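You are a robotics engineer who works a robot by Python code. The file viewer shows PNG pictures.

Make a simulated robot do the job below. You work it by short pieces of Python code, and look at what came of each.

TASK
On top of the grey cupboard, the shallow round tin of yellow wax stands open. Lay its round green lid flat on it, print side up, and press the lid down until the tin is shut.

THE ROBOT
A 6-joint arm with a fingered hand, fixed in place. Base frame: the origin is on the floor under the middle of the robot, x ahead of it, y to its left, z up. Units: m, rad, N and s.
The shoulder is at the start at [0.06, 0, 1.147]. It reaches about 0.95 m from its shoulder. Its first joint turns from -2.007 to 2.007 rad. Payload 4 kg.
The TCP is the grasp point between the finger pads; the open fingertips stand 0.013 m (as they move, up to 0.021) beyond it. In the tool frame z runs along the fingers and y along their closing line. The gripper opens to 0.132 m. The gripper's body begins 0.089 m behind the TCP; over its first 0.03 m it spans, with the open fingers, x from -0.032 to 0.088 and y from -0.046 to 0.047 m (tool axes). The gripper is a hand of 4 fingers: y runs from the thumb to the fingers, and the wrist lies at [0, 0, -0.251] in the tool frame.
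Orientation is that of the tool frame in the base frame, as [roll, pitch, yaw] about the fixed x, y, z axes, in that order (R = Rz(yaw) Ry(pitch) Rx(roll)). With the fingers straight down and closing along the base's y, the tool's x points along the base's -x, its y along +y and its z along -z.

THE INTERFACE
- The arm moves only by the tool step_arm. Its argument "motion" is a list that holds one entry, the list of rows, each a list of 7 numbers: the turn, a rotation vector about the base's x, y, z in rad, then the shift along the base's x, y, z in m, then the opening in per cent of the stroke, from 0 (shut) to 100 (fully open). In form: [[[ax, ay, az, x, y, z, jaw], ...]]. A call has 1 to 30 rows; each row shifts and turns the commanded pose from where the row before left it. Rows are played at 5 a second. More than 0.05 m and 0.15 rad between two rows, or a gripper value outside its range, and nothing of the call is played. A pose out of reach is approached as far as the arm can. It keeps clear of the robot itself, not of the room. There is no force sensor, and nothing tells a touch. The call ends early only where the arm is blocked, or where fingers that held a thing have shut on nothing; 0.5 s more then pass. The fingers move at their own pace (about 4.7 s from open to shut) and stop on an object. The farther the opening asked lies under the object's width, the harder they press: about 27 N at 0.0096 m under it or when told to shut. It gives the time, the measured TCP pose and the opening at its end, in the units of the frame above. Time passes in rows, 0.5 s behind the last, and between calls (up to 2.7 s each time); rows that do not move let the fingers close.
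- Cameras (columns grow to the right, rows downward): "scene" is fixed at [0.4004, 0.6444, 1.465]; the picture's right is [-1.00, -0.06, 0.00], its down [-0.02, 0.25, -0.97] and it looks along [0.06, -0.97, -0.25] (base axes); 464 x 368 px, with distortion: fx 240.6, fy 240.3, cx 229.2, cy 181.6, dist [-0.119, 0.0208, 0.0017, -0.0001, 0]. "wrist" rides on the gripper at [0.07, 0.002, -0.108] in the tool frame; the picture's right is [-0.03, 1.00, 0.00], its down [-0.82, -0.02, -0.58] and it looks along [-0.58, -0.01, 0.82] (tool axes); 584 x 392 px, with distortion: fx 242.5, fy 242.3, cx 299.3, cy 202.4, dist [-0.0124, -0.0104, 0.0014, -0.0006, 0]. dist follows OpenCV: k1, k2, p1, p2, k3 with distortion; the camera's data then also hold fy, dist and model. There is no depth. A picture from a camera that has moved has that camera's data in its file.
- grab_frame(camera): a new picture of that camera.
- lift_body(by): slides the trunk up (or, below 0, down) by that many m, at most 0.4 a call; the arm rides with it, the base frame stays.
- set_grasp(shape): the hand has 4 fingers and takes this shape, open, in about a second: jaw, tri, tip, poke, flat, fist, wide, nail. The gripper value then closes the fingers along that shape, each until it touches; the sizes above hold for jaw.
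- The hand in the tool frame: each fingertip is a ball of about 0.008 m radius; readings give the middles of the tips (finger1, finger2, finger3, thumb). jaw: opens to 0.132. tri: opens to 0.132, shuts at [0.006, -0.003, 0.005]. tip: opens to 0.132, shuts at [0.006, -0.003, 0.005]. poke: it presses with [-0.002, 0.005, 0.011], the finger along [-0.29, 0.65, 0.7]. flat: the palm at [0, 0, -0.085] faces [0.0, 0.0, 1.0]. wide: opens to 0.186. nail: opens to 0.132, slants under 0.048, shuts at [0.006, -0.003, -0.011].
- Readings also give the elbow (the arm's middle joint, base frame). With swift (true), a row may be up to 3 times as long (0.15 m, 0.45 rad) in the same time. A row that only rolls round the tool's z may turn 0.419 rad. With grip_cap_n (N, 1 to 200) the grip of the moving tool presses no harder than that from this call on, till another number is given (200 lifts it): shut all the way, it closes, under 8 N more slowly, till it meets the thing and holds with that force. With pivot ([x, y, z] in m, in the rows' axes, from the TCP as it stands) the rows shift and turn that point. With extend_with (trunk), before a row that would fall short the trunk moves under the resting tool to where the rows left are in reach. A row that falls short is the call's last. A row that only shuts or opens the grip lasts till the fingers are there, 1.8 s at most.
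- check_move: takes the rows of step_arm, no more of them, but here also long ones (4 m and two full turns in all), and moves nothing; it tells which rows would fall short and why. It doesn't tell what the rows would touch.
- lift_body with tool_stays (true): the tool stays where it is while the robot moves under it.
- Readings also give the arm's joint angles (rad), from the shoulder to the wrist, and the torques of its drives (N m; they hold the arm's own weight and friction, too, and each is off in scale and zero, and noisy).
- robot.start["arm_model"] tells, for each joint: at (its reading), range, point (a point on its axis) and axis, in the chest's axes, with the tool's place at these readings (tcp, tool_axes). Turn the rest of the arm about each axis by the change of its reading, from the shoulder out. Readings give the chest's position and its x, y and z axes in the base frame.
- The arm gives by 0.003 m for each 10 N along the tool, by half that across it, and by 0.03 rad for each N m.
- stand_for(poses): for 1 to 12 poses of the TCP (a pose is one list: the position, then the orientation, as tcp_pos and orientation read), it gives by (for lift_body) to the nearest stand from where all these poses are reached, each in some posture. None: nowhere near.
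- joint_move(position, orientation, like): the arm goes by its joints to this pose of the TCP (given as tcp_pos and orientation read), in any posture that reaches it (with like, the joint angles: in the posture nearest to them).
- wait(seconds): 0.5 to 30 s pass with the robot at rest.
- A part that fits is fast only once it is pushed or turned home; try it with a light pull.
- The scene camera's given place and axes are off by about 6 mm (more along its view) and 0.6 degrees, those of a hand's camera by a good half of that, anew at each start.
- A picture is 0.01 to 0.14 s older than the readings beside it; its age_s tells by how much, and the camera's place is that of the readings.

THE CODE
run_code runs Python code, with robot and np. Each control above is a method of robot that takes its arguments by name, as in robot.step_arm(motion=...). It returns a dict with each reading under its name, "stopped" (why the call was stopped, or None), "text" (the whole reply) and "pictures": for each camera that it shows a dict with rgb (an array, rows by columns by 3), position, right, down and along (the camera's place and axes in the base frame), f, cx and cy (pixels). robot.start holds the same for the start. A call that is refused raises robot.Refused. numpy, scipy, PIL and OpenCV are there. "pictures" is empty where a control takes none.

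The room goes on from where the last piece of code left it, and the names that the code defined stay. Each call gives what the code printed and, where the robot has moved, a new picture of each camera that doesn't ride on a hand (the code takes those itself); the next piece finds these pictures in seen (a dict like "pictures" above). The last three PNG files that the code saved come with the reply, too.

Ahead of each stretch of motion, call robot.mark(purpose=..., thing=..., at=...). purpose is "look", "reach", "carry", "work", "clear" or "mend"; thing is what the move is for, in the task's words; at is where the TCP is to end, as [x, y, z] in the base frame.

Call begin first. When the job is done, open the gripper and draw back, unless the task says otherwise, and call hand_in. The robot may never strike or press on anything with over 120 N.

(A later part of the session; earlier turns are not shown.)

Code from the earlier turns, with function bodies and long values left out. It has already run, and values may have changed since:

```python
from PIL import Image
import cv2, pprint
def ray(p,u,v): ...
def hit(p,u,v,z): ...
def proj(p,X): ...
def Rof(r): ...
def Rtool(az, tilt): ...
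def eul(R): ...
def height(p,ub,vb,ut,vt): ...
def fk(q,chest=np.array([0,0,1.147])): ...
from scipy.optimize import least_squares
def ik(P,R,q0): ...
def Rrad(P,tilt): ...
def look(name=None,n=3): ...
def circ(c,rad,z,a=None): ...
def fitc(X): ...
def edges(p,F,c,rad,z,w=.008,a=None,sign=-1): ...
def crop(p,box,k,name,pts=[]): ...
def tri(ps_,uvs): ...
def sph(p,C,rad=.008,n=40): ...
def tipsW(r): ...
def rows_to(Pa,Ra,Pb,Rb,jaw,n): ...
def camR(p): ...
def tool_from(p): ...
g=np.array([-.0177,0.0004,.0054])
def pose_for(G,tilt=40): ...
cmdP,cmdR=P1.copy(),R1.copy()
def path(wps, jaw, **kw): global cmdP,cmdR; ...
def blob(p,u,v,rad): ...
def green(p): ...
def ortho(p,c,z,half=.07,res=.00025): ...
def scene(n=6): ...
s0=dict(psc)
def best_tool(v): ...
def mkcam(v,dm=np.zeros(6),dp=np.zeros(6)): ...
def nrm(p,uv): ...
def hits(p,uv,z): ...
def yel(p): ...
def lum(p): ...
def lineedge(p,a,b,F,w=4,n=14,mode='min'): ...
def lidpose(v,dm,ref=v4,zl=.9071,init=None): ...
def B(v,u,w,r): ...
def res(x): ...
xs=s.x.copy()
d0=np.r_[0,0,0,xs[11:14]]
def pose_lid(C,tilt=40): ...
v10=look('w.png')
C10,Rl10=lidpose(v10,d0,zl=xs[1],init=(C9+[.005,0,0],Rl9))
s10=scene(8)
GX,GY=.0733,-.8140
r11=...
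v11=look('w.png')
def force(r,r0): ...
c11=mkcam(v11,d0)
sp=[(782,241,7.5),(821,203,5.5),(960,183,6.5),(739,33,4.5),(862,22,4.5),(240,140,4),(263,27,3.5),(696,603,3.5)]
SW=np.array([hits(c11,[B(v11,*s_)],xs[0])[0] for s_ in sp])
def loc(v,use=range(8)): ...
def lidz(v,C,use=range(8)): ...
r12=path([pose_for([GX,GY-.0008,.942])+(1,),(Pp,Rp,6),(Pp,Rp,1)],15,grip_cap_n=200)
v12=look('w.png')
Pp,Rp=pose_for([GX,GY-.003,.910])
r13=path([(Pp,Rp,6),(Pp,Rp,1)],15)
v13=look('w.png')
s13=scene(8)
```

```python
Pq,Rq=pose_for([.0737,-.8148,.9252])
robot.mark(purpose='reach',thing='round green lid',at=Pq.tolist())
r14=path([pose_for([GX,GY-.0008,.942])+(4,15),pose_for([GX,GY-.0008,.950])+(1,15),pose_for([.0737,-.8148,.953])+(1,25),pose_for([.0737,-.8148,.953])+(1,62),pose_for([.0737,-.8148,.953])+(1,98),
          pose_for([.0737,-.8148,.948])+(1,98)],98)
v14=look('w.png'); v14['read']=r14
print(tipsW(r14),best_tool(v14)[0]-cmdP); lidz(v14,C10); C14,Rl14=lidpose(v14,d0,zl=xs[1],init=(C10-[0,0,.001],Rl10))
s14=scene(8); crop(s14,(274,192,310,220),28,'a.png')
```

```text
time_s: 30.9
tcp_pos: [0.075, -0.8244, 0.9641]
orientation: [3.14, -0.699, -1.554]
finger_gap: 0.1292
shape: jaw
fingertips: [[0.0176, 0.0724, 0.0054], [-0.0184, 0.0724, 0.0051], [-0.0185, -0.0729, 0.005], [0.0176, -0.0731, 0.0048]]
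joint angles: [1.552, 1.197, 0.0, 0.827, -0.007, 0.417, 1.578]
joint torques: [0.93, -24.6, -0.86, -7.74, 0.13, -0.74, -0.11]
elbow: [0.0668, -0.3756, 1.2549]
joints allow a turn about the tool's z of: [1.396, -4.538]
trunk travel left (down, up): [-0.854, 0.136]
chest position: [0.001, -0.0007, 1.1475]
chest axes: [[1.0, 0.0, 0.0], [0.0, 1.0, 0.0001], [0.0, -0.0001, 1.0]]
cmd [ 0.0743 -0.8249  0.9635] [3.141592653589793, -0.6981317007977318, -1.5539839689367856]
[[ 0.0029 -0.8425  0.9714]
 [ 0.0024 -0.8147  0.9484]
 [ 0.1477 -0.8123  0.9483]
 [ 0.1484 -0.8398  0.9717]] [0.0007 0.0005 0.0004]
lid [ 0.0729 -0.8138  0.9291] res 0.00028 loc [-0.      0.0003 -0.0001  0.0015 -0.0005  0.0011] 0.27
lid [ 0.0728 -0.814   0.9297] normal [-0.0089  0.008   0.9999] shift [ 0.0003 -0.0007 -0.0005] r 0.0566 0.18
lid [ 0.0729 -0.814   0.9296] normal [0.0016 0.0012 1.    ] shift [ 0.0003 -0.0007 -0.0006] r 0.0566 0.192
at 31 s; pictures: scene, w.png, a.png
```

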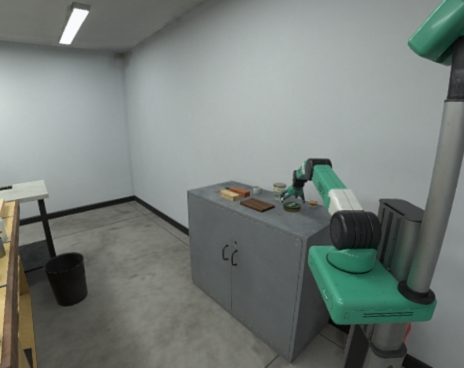

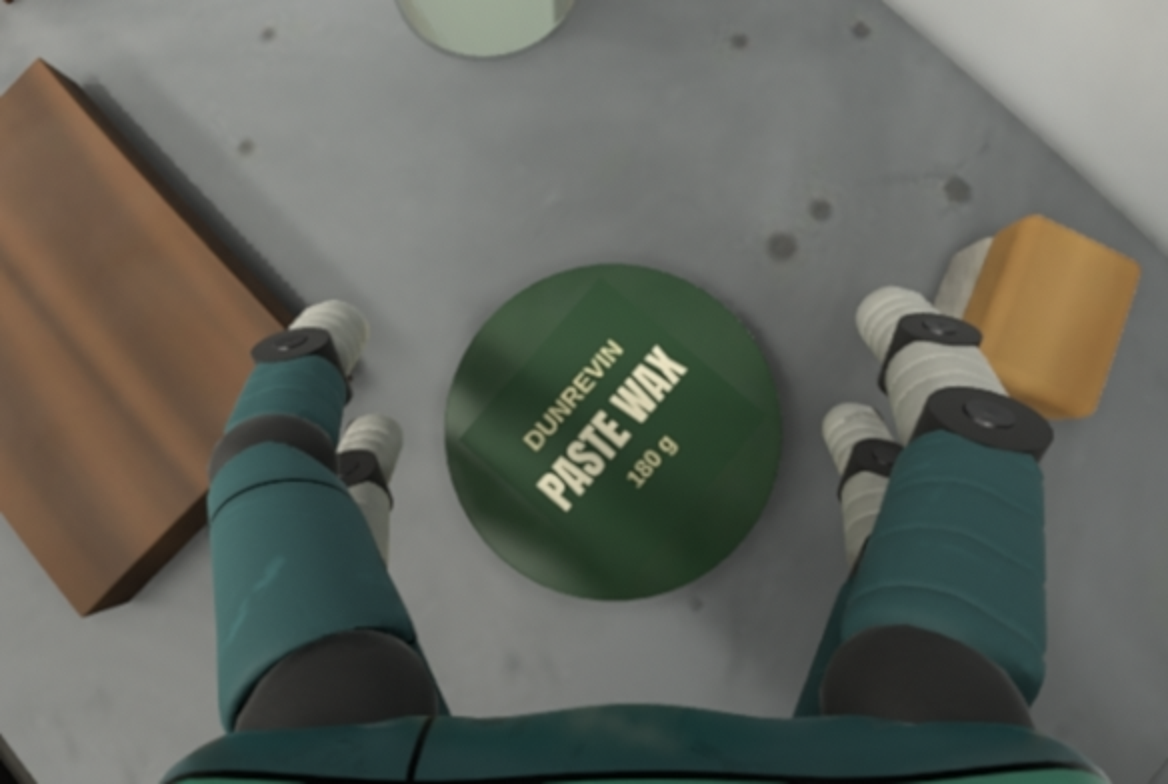

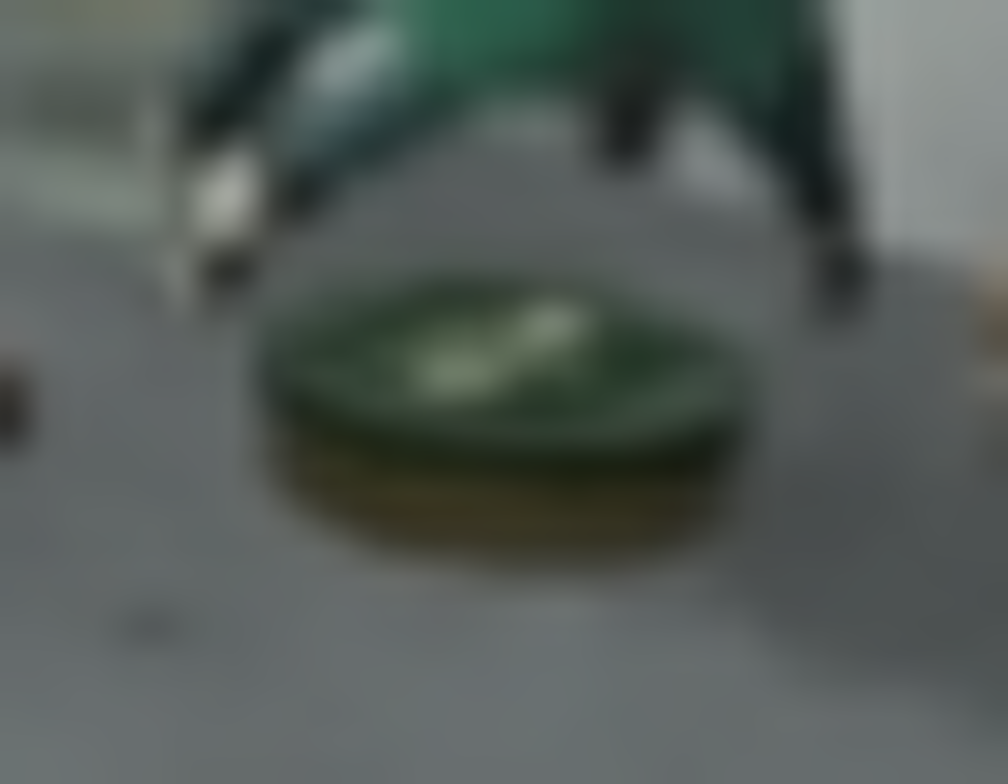

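```python
Pq,Rq=pose_for([.0734,-.8158,.9255])
robot.mark(purpose='reach',thing='round green lid',at=Pq.tolist())
r15=path([(Pq,Rq,3,96),(Pq,Rq,1,80),(Pq,Rq,1,80)],80,grip_cap_n=15)
v15=look(); v15['read']=r15; s15=scene(10)
lidz(v15,C14,use=[0,1,2,5,7])
Pu,Ru=pose_for([.0734,-.8158,.9325])
robot.mark(purpose='work',thing='round green lid',at=Pu.tolist())
r16=path([(Pu,Ru,3)],80)
v16=look('w.png'); v16['read']=r16; s16=scene(10)
lidz(v16,C14+[0,0,.005],use=[0,1,2,5,7]); print(force(r16,r14),best_tool(v16)[0]-cmdP)
A=np.hstack([cv2.resize(s_['rgb'][196:218,278:306],None,fx=22,fy=22,interpolation=cv2.INTER_CUBIC) for s_ in (s15,s16)]); Image.fromarray(A).save('a.png')
for s_ in (s15,s16): print(lum(s_)[204:216,289:297].mean(1).round(0)); print((s_['rgb'][204:216,289:297,0].astype(float)-s_['rgb'][204:216,289:297,1]).mean(1).round(0))
```

```text
time_s: 34.1
tcp_pos: [0.0738, -0.8266, 0.9397]
orientation: [3.14, -0.699, -1.554]
finger_gap: 0.1048
shape: jaw
fingertips: [[0.0183, 0.0613, 0.005], [-0.0174, 0.0641, 0.004], [-0.0176, -0.065, 0.0045], [0.0187, -0.0613, 0.0044]]
joint angles: [1.553, 1.239, 0.0, 0.815, -0.003, 0.387, 1.574]
joint torques: [0.85, -26.26, -0.89, -8.86, 0.08, -1.09, -0.08]
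elbow: [0.066, -0.3796, 1.24]
joints allow a turn about the tool's z of: [1.396, -4.538]
trunk travel left (down, up): [-0.854, 0.136]
chest position: [0.001, -0.0009, 1.1475]
chest axes: [[1.0, 0.0, 0.0], [0.0, 1.0, 0.0003], [0.0, -0.0003, 1.0]]
cmd [ 0.074  -0.8259  0.941 ] [3.141592653589793, -0.6981317007977318, -1.5543722092566685]
lid [ 0.0719 -0.8113  0.9291] res 0.00023 loc [ 0.0005  0.0011 -0.0005 -0.0035  0.0009  0.0001] 0.79
time_s: 35.4
tcp_pos: [0.0741, -0.8267, 0.9461]
orientation: [3.14, -0.699, -1.554]
finger_gap: 0.1076
shape: jaw
fingertips: [[0.0183, 0.0613, 0.005], [-0.0182, 0.0637, 0.0046], [-0.0181, -0.0637, 0.0048], [0.0187, -0.0613, 0.0044]]
joint angles: [1.553, 1.232, 0.0, 0.81, -0.005, 0.4, 1.574]
joint torques: [0.83, -26.2, -0.92, -8.89, 0.14, -0.99, -0.12]
elbow: [0.0684, -0.379, 1.2424]
joints allow a turn about the tool's z of: [1.396, -4.538]
trunk travel left (down, up): [-0.854, 0.136]
chest position: [0.001, -0.0009, 1.1475]
chest axes: [[1.0, 0.0, 0.0], [0.0, 1.0, 0.0003], [0.0, -0.0003, 1.0]]
cmd [ 0.074  -0.8259  0.948 ] [3.141592653589793, -0.6981317007977318, -1.5543722092566685]
lid [ 0.072  -0.8127  0.9361] res 0.00026 loc [ 0.0005  0.0005  0.0009  0.0118 -0.0014  0.0011] 2.81
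(array([-0.5138, -2.4629]), array([-1.9601, -2.6364, -1.6468])) [-0.0003 -0.0011 -0.002 ]
[ 82.  80.  58.  52.  32.  42.  50.  55.  80. 101. 104. 105.]
[-15. -15. -15. -12.  -7.  -1.   3.   2.  -1.  -4.  -5.  -6.]
[ 81.  58.  55.  35.  46.  54.  56.  71.  88.  94.  98. 102.]
[-14. -14. -13.  -8.  -1.   3.   3.  -0.  -3.  -5.  -6.  -6.]
at 35 s; pictures: scene, w.png, a.png
```

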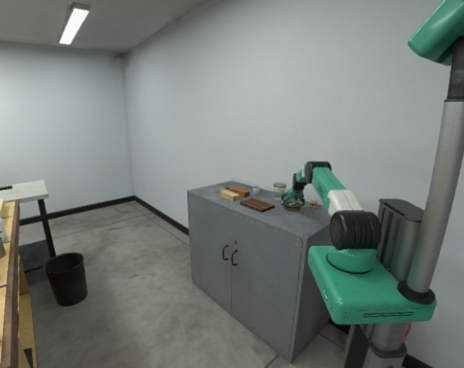

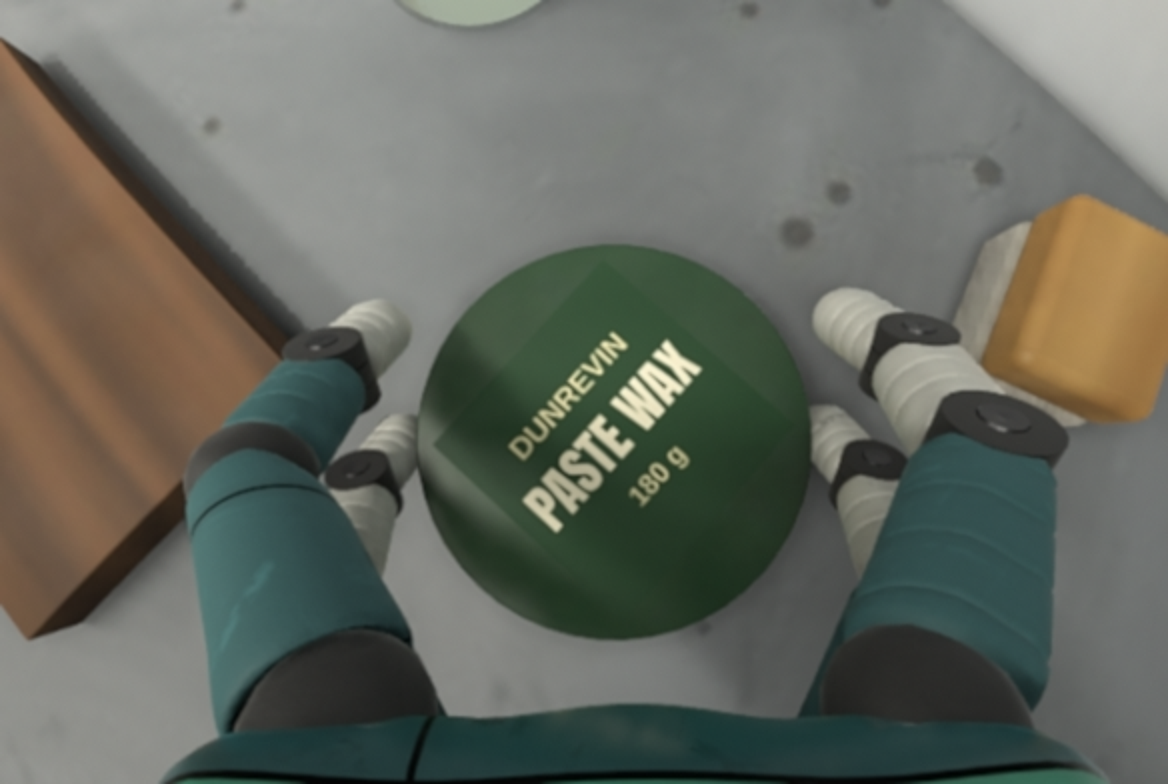

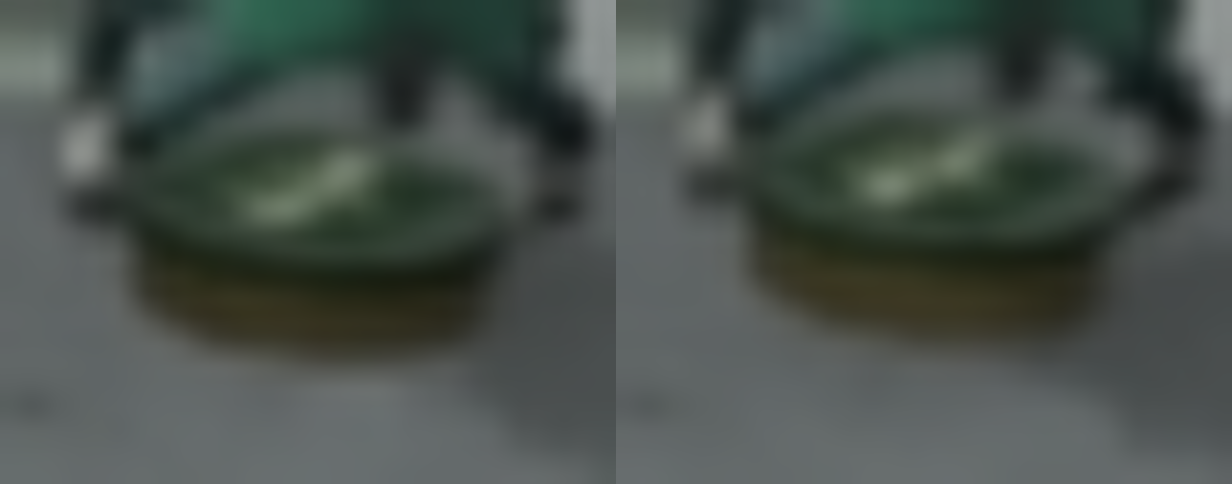

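```python
Pd,Rd=pose_for([.0734,-.8158,.9245])
robot.mark(purpose='carry',thing='tin of yellow wax',at=Pd.tolist())
r17=path([(Pd,Rd,3)],80)
Pe,Re=pose_for([.073,-.745,1.03])
robot.mark(purpose='clear',thing='round green lid',at=Pe.tolist())
r18=path([(Pd,Rd,1,100),pose_for([.0734,-.8155,.935])+(1,),pose_for([.0734,-.813,.953])+(1,),pose_for([.0733,-.803,.977])+(1,),pose_for([.0732,-.783,1.002])+(1,),pose_for([.0731,-.76,1.021])+(1,),(Pe,Re,1)],100)
v18=look('w.png'); v18['read']=r18
C18,Rl18=lidpose(v18,d0,zl=xs[1],init=(C14+[-.0005,.002,0],Rl14))
s18=scene(10)
A=np.vstack([cv2.resize(s_['rgb'][175:232,205:335],None,fx=8,fy=8,interpolation=cv2.INTER_CUBIC) for s_ in (s0,s18)]); Image.fromarray(A).save('a.png')
```

```text
time_s: 36.5
tcp_pos: [0.0744, -0.8279, 0.9412]
orientation: [3.137, -0.703, -1.552]
finger_gap: 0.108
shape: jaw
fingertips: [[0.0183, 0.0613, 0.005], [-0.0182, 0.0631, 0.005], [-0.0181, -0.0637, 0.0048], [0.0187, -0.0613, 0.0044]]
joint angles: [1.552, 1.246, 0.0, 0.799, -0.009, 0.396, 1.578]
joint torques: [0.72, -24.56, -0.86, -7.99, 0.28, -0.59, -0.15]
elbow: [0.0687, -0.3837, 1.2373]
joints allow a turn about the tool's z of: [1.396, -4.538]
trunk travel left (down, up): [-0.854, 0.136]
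chest position: [0.001, -0.0006, 1.1476]
chest axes: [[1.0, 0.0, 0.0], [0.0, 1.0, 0.0], [0.0, 0.0, 1.0]]
cmd [ 0.074  -0.8259  0.94  ] [3.141592653589793, -0.6981317007977318, -1.5543722092566685]
time_s: 38.9
tcp_pos: [0.0747, -0.7561, 1.0454]
orientation: [3.14, -0.698, -1.554]
finger_gap: 0.1316
shape: jaw
fingertips: [[0.0187, 0.074, 0.0063], [-0.0182, 0.074, 0.0053], [-0.0177, -0.0746, 0.0057], [0.0182, -0.0735, 0.0052]]
joint angles: [1.552, 0.874, 0.0, 1.271, -0.01, 0.297, 1.581]
joint torques: [0.79, -21.15, -0.94, -7.93, 0.12, -0.6, -0.1]
elbow: [0.0679, -0.3242, 1.3717]
joints allow a turn about the tool's z of: [1.396, -4.538]
trunk travel left (down, up): [-0.854, 0.136]
chest position: [0.001, -0.0008, 1.1475]
chest axes: [[1.0, 0.0, 0.0], [0.0, 1.0, 0.0002], [0.0, -0.0002, 1.0]]
cmd [ 0.0736 -0.7551  1.0455] [3.141592653589793, -0.6981317007977317, -1.55334843312923]
lid [ 0.0731 -0.8145  0.9316] normal [-0.0377 -0.0076  0.9993] shift [ 0.0008 -0.0025  0.002 ] r 0.0566 0.618
lid [ 0.0732 -0.8145  0.9317] normal [-0.0255 -0.0126  0.9996] shift [ 0.0008 -0.0025  0.002 ] r 0.0566 0.621
at 39 s; pictures: scene, w.png, a.png
```

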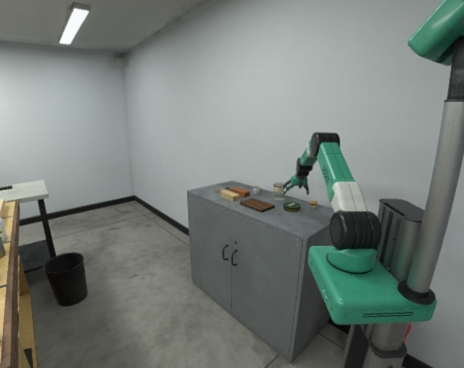

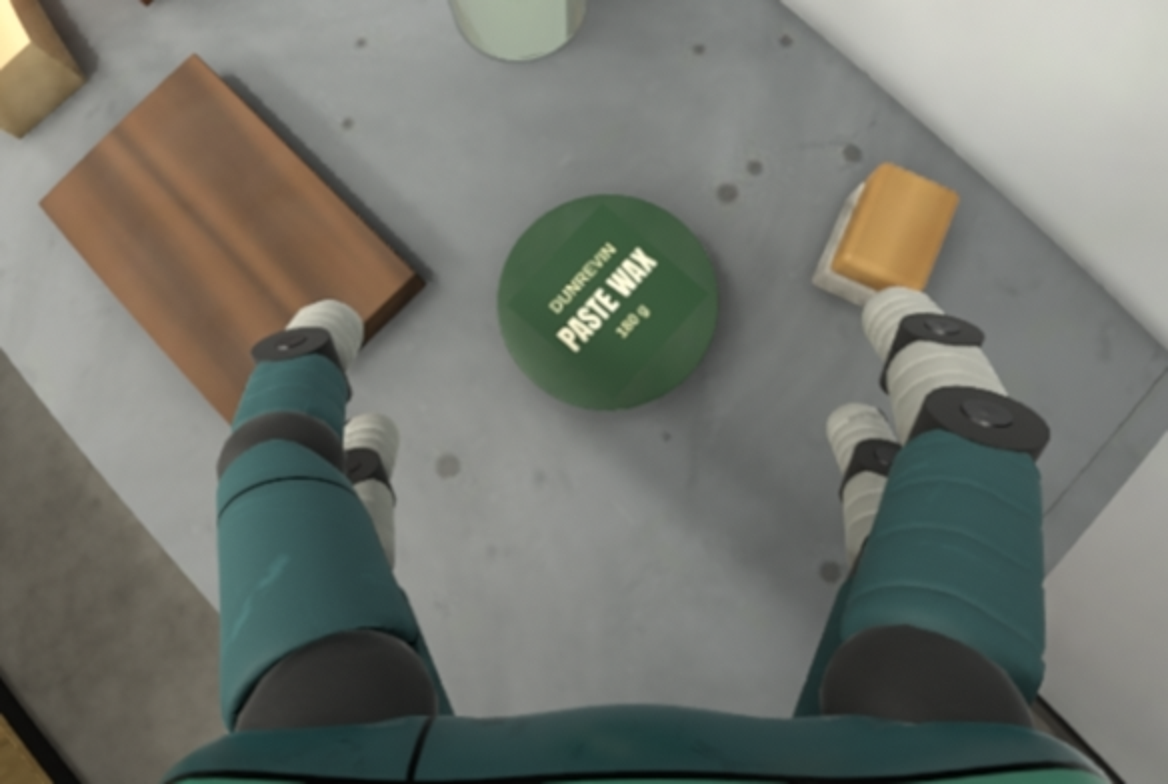

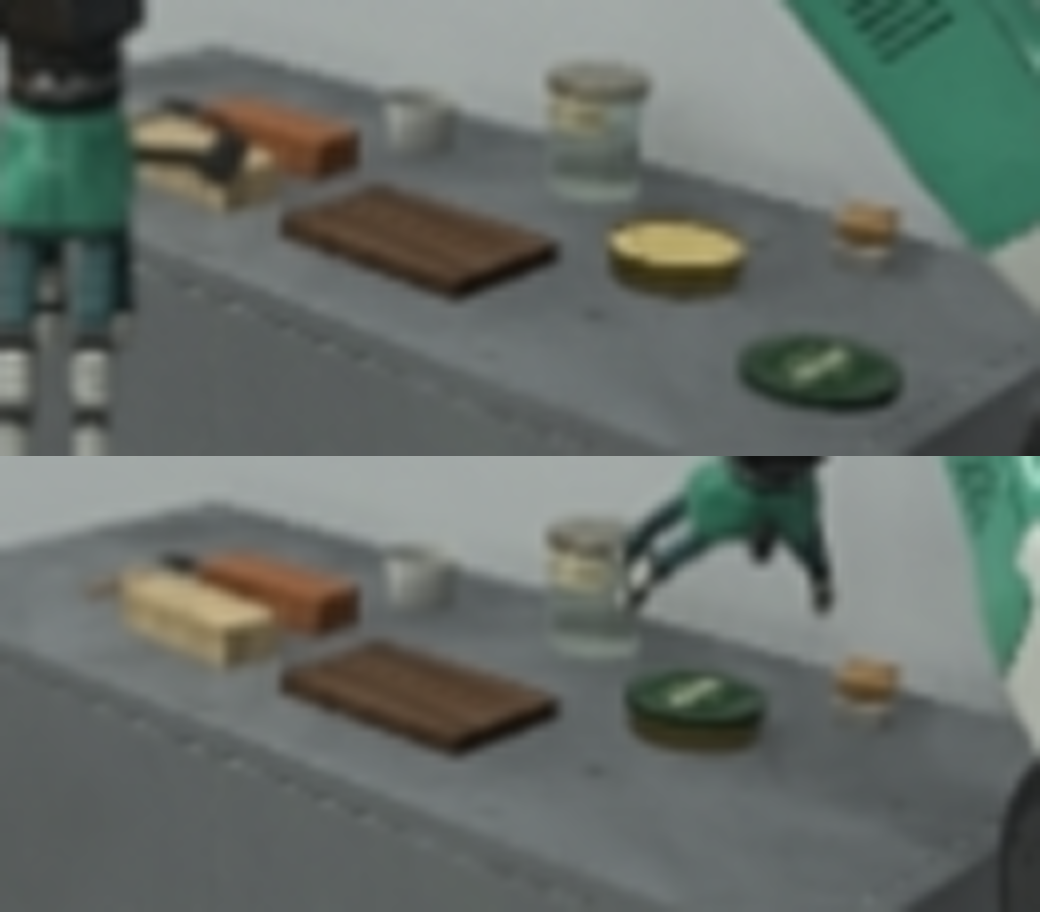

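```python
lidz(v18,np.array([.073,-.8145,.9293]))
c,_=loc(v18); e=edges(c,green(v18),[.073,-.8145],.0566,.9293,w=.004,a=np.radians(np.r_[165:375:3]))
print(fitc(hits(c,e,.9292)))
for n,s_ in (('loose',s10),('pressed',s14),('end',s18)): print(n,*[lum(s_)[205:214,a:b].mean(1).round(0) for a,b in((285,288),(290,295),(297,300))])
A=np.hstack([cv2.resize(s_['rgb'][196:218,280:304],None,fx=18,fy=18,interpolation=cv2.INTER_CUBIC) for s_ in (s10,s14,s18)]); Image.fromarray(A).save('a.png')
```

```text
lid [ 0.0733 -0.8152  0.93  ] res 0.00038 loc [-0.0001 -0.0009 -0.0006  0.0007 -0.0004  0.0012] 0.46
(array([ 0.0731, -0.8155,  0.0566]), np.float64(0.000334492911589419))
loose [ 62.  48.  34.  48.  52.  59.  83.  99. 101.] [ 79.  56.  50.  34.  48.  52.  54.  76. 100.] [58. 59. 38. 32. 44. 47. 60. 80. 84.]
pressed [ 61.  52.  38.  45.  52.  62.  86. 102. 104.] [ 84.  57.  53.  34.  46.  53.  58.  82. 103.] [62. 66. 43. 30. 44. 50. 64. 84. 92.]
end [ 68.  58.  40.  48.  51.  62.  90. 104. 105.] [89. 61. 55. 34. 46. 51. 58. 85. 97.] [67. 66. 41. 32. 46. 52. 67. 87. 92.]
at 39 s; pictures: a.png
```

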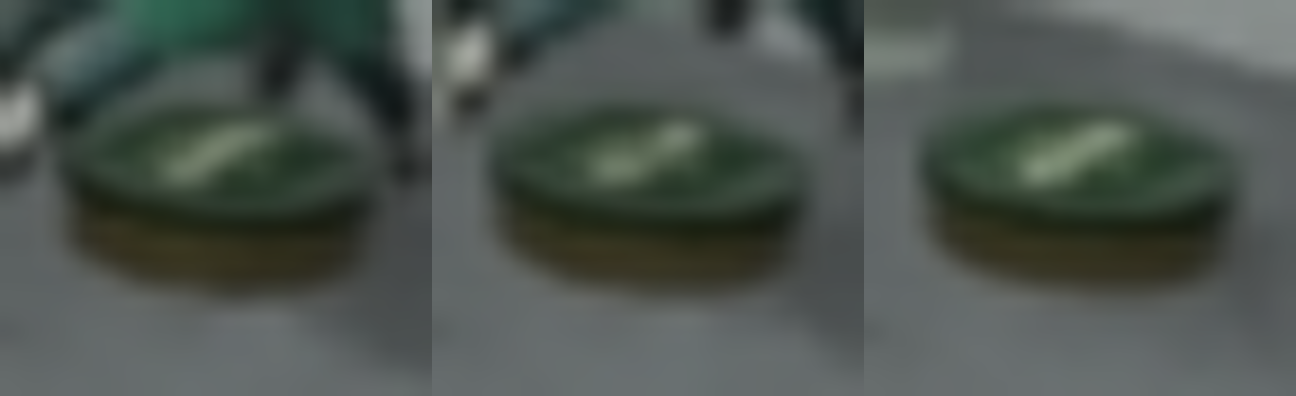

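Request:
hand_in()

```text
Handed in.
```

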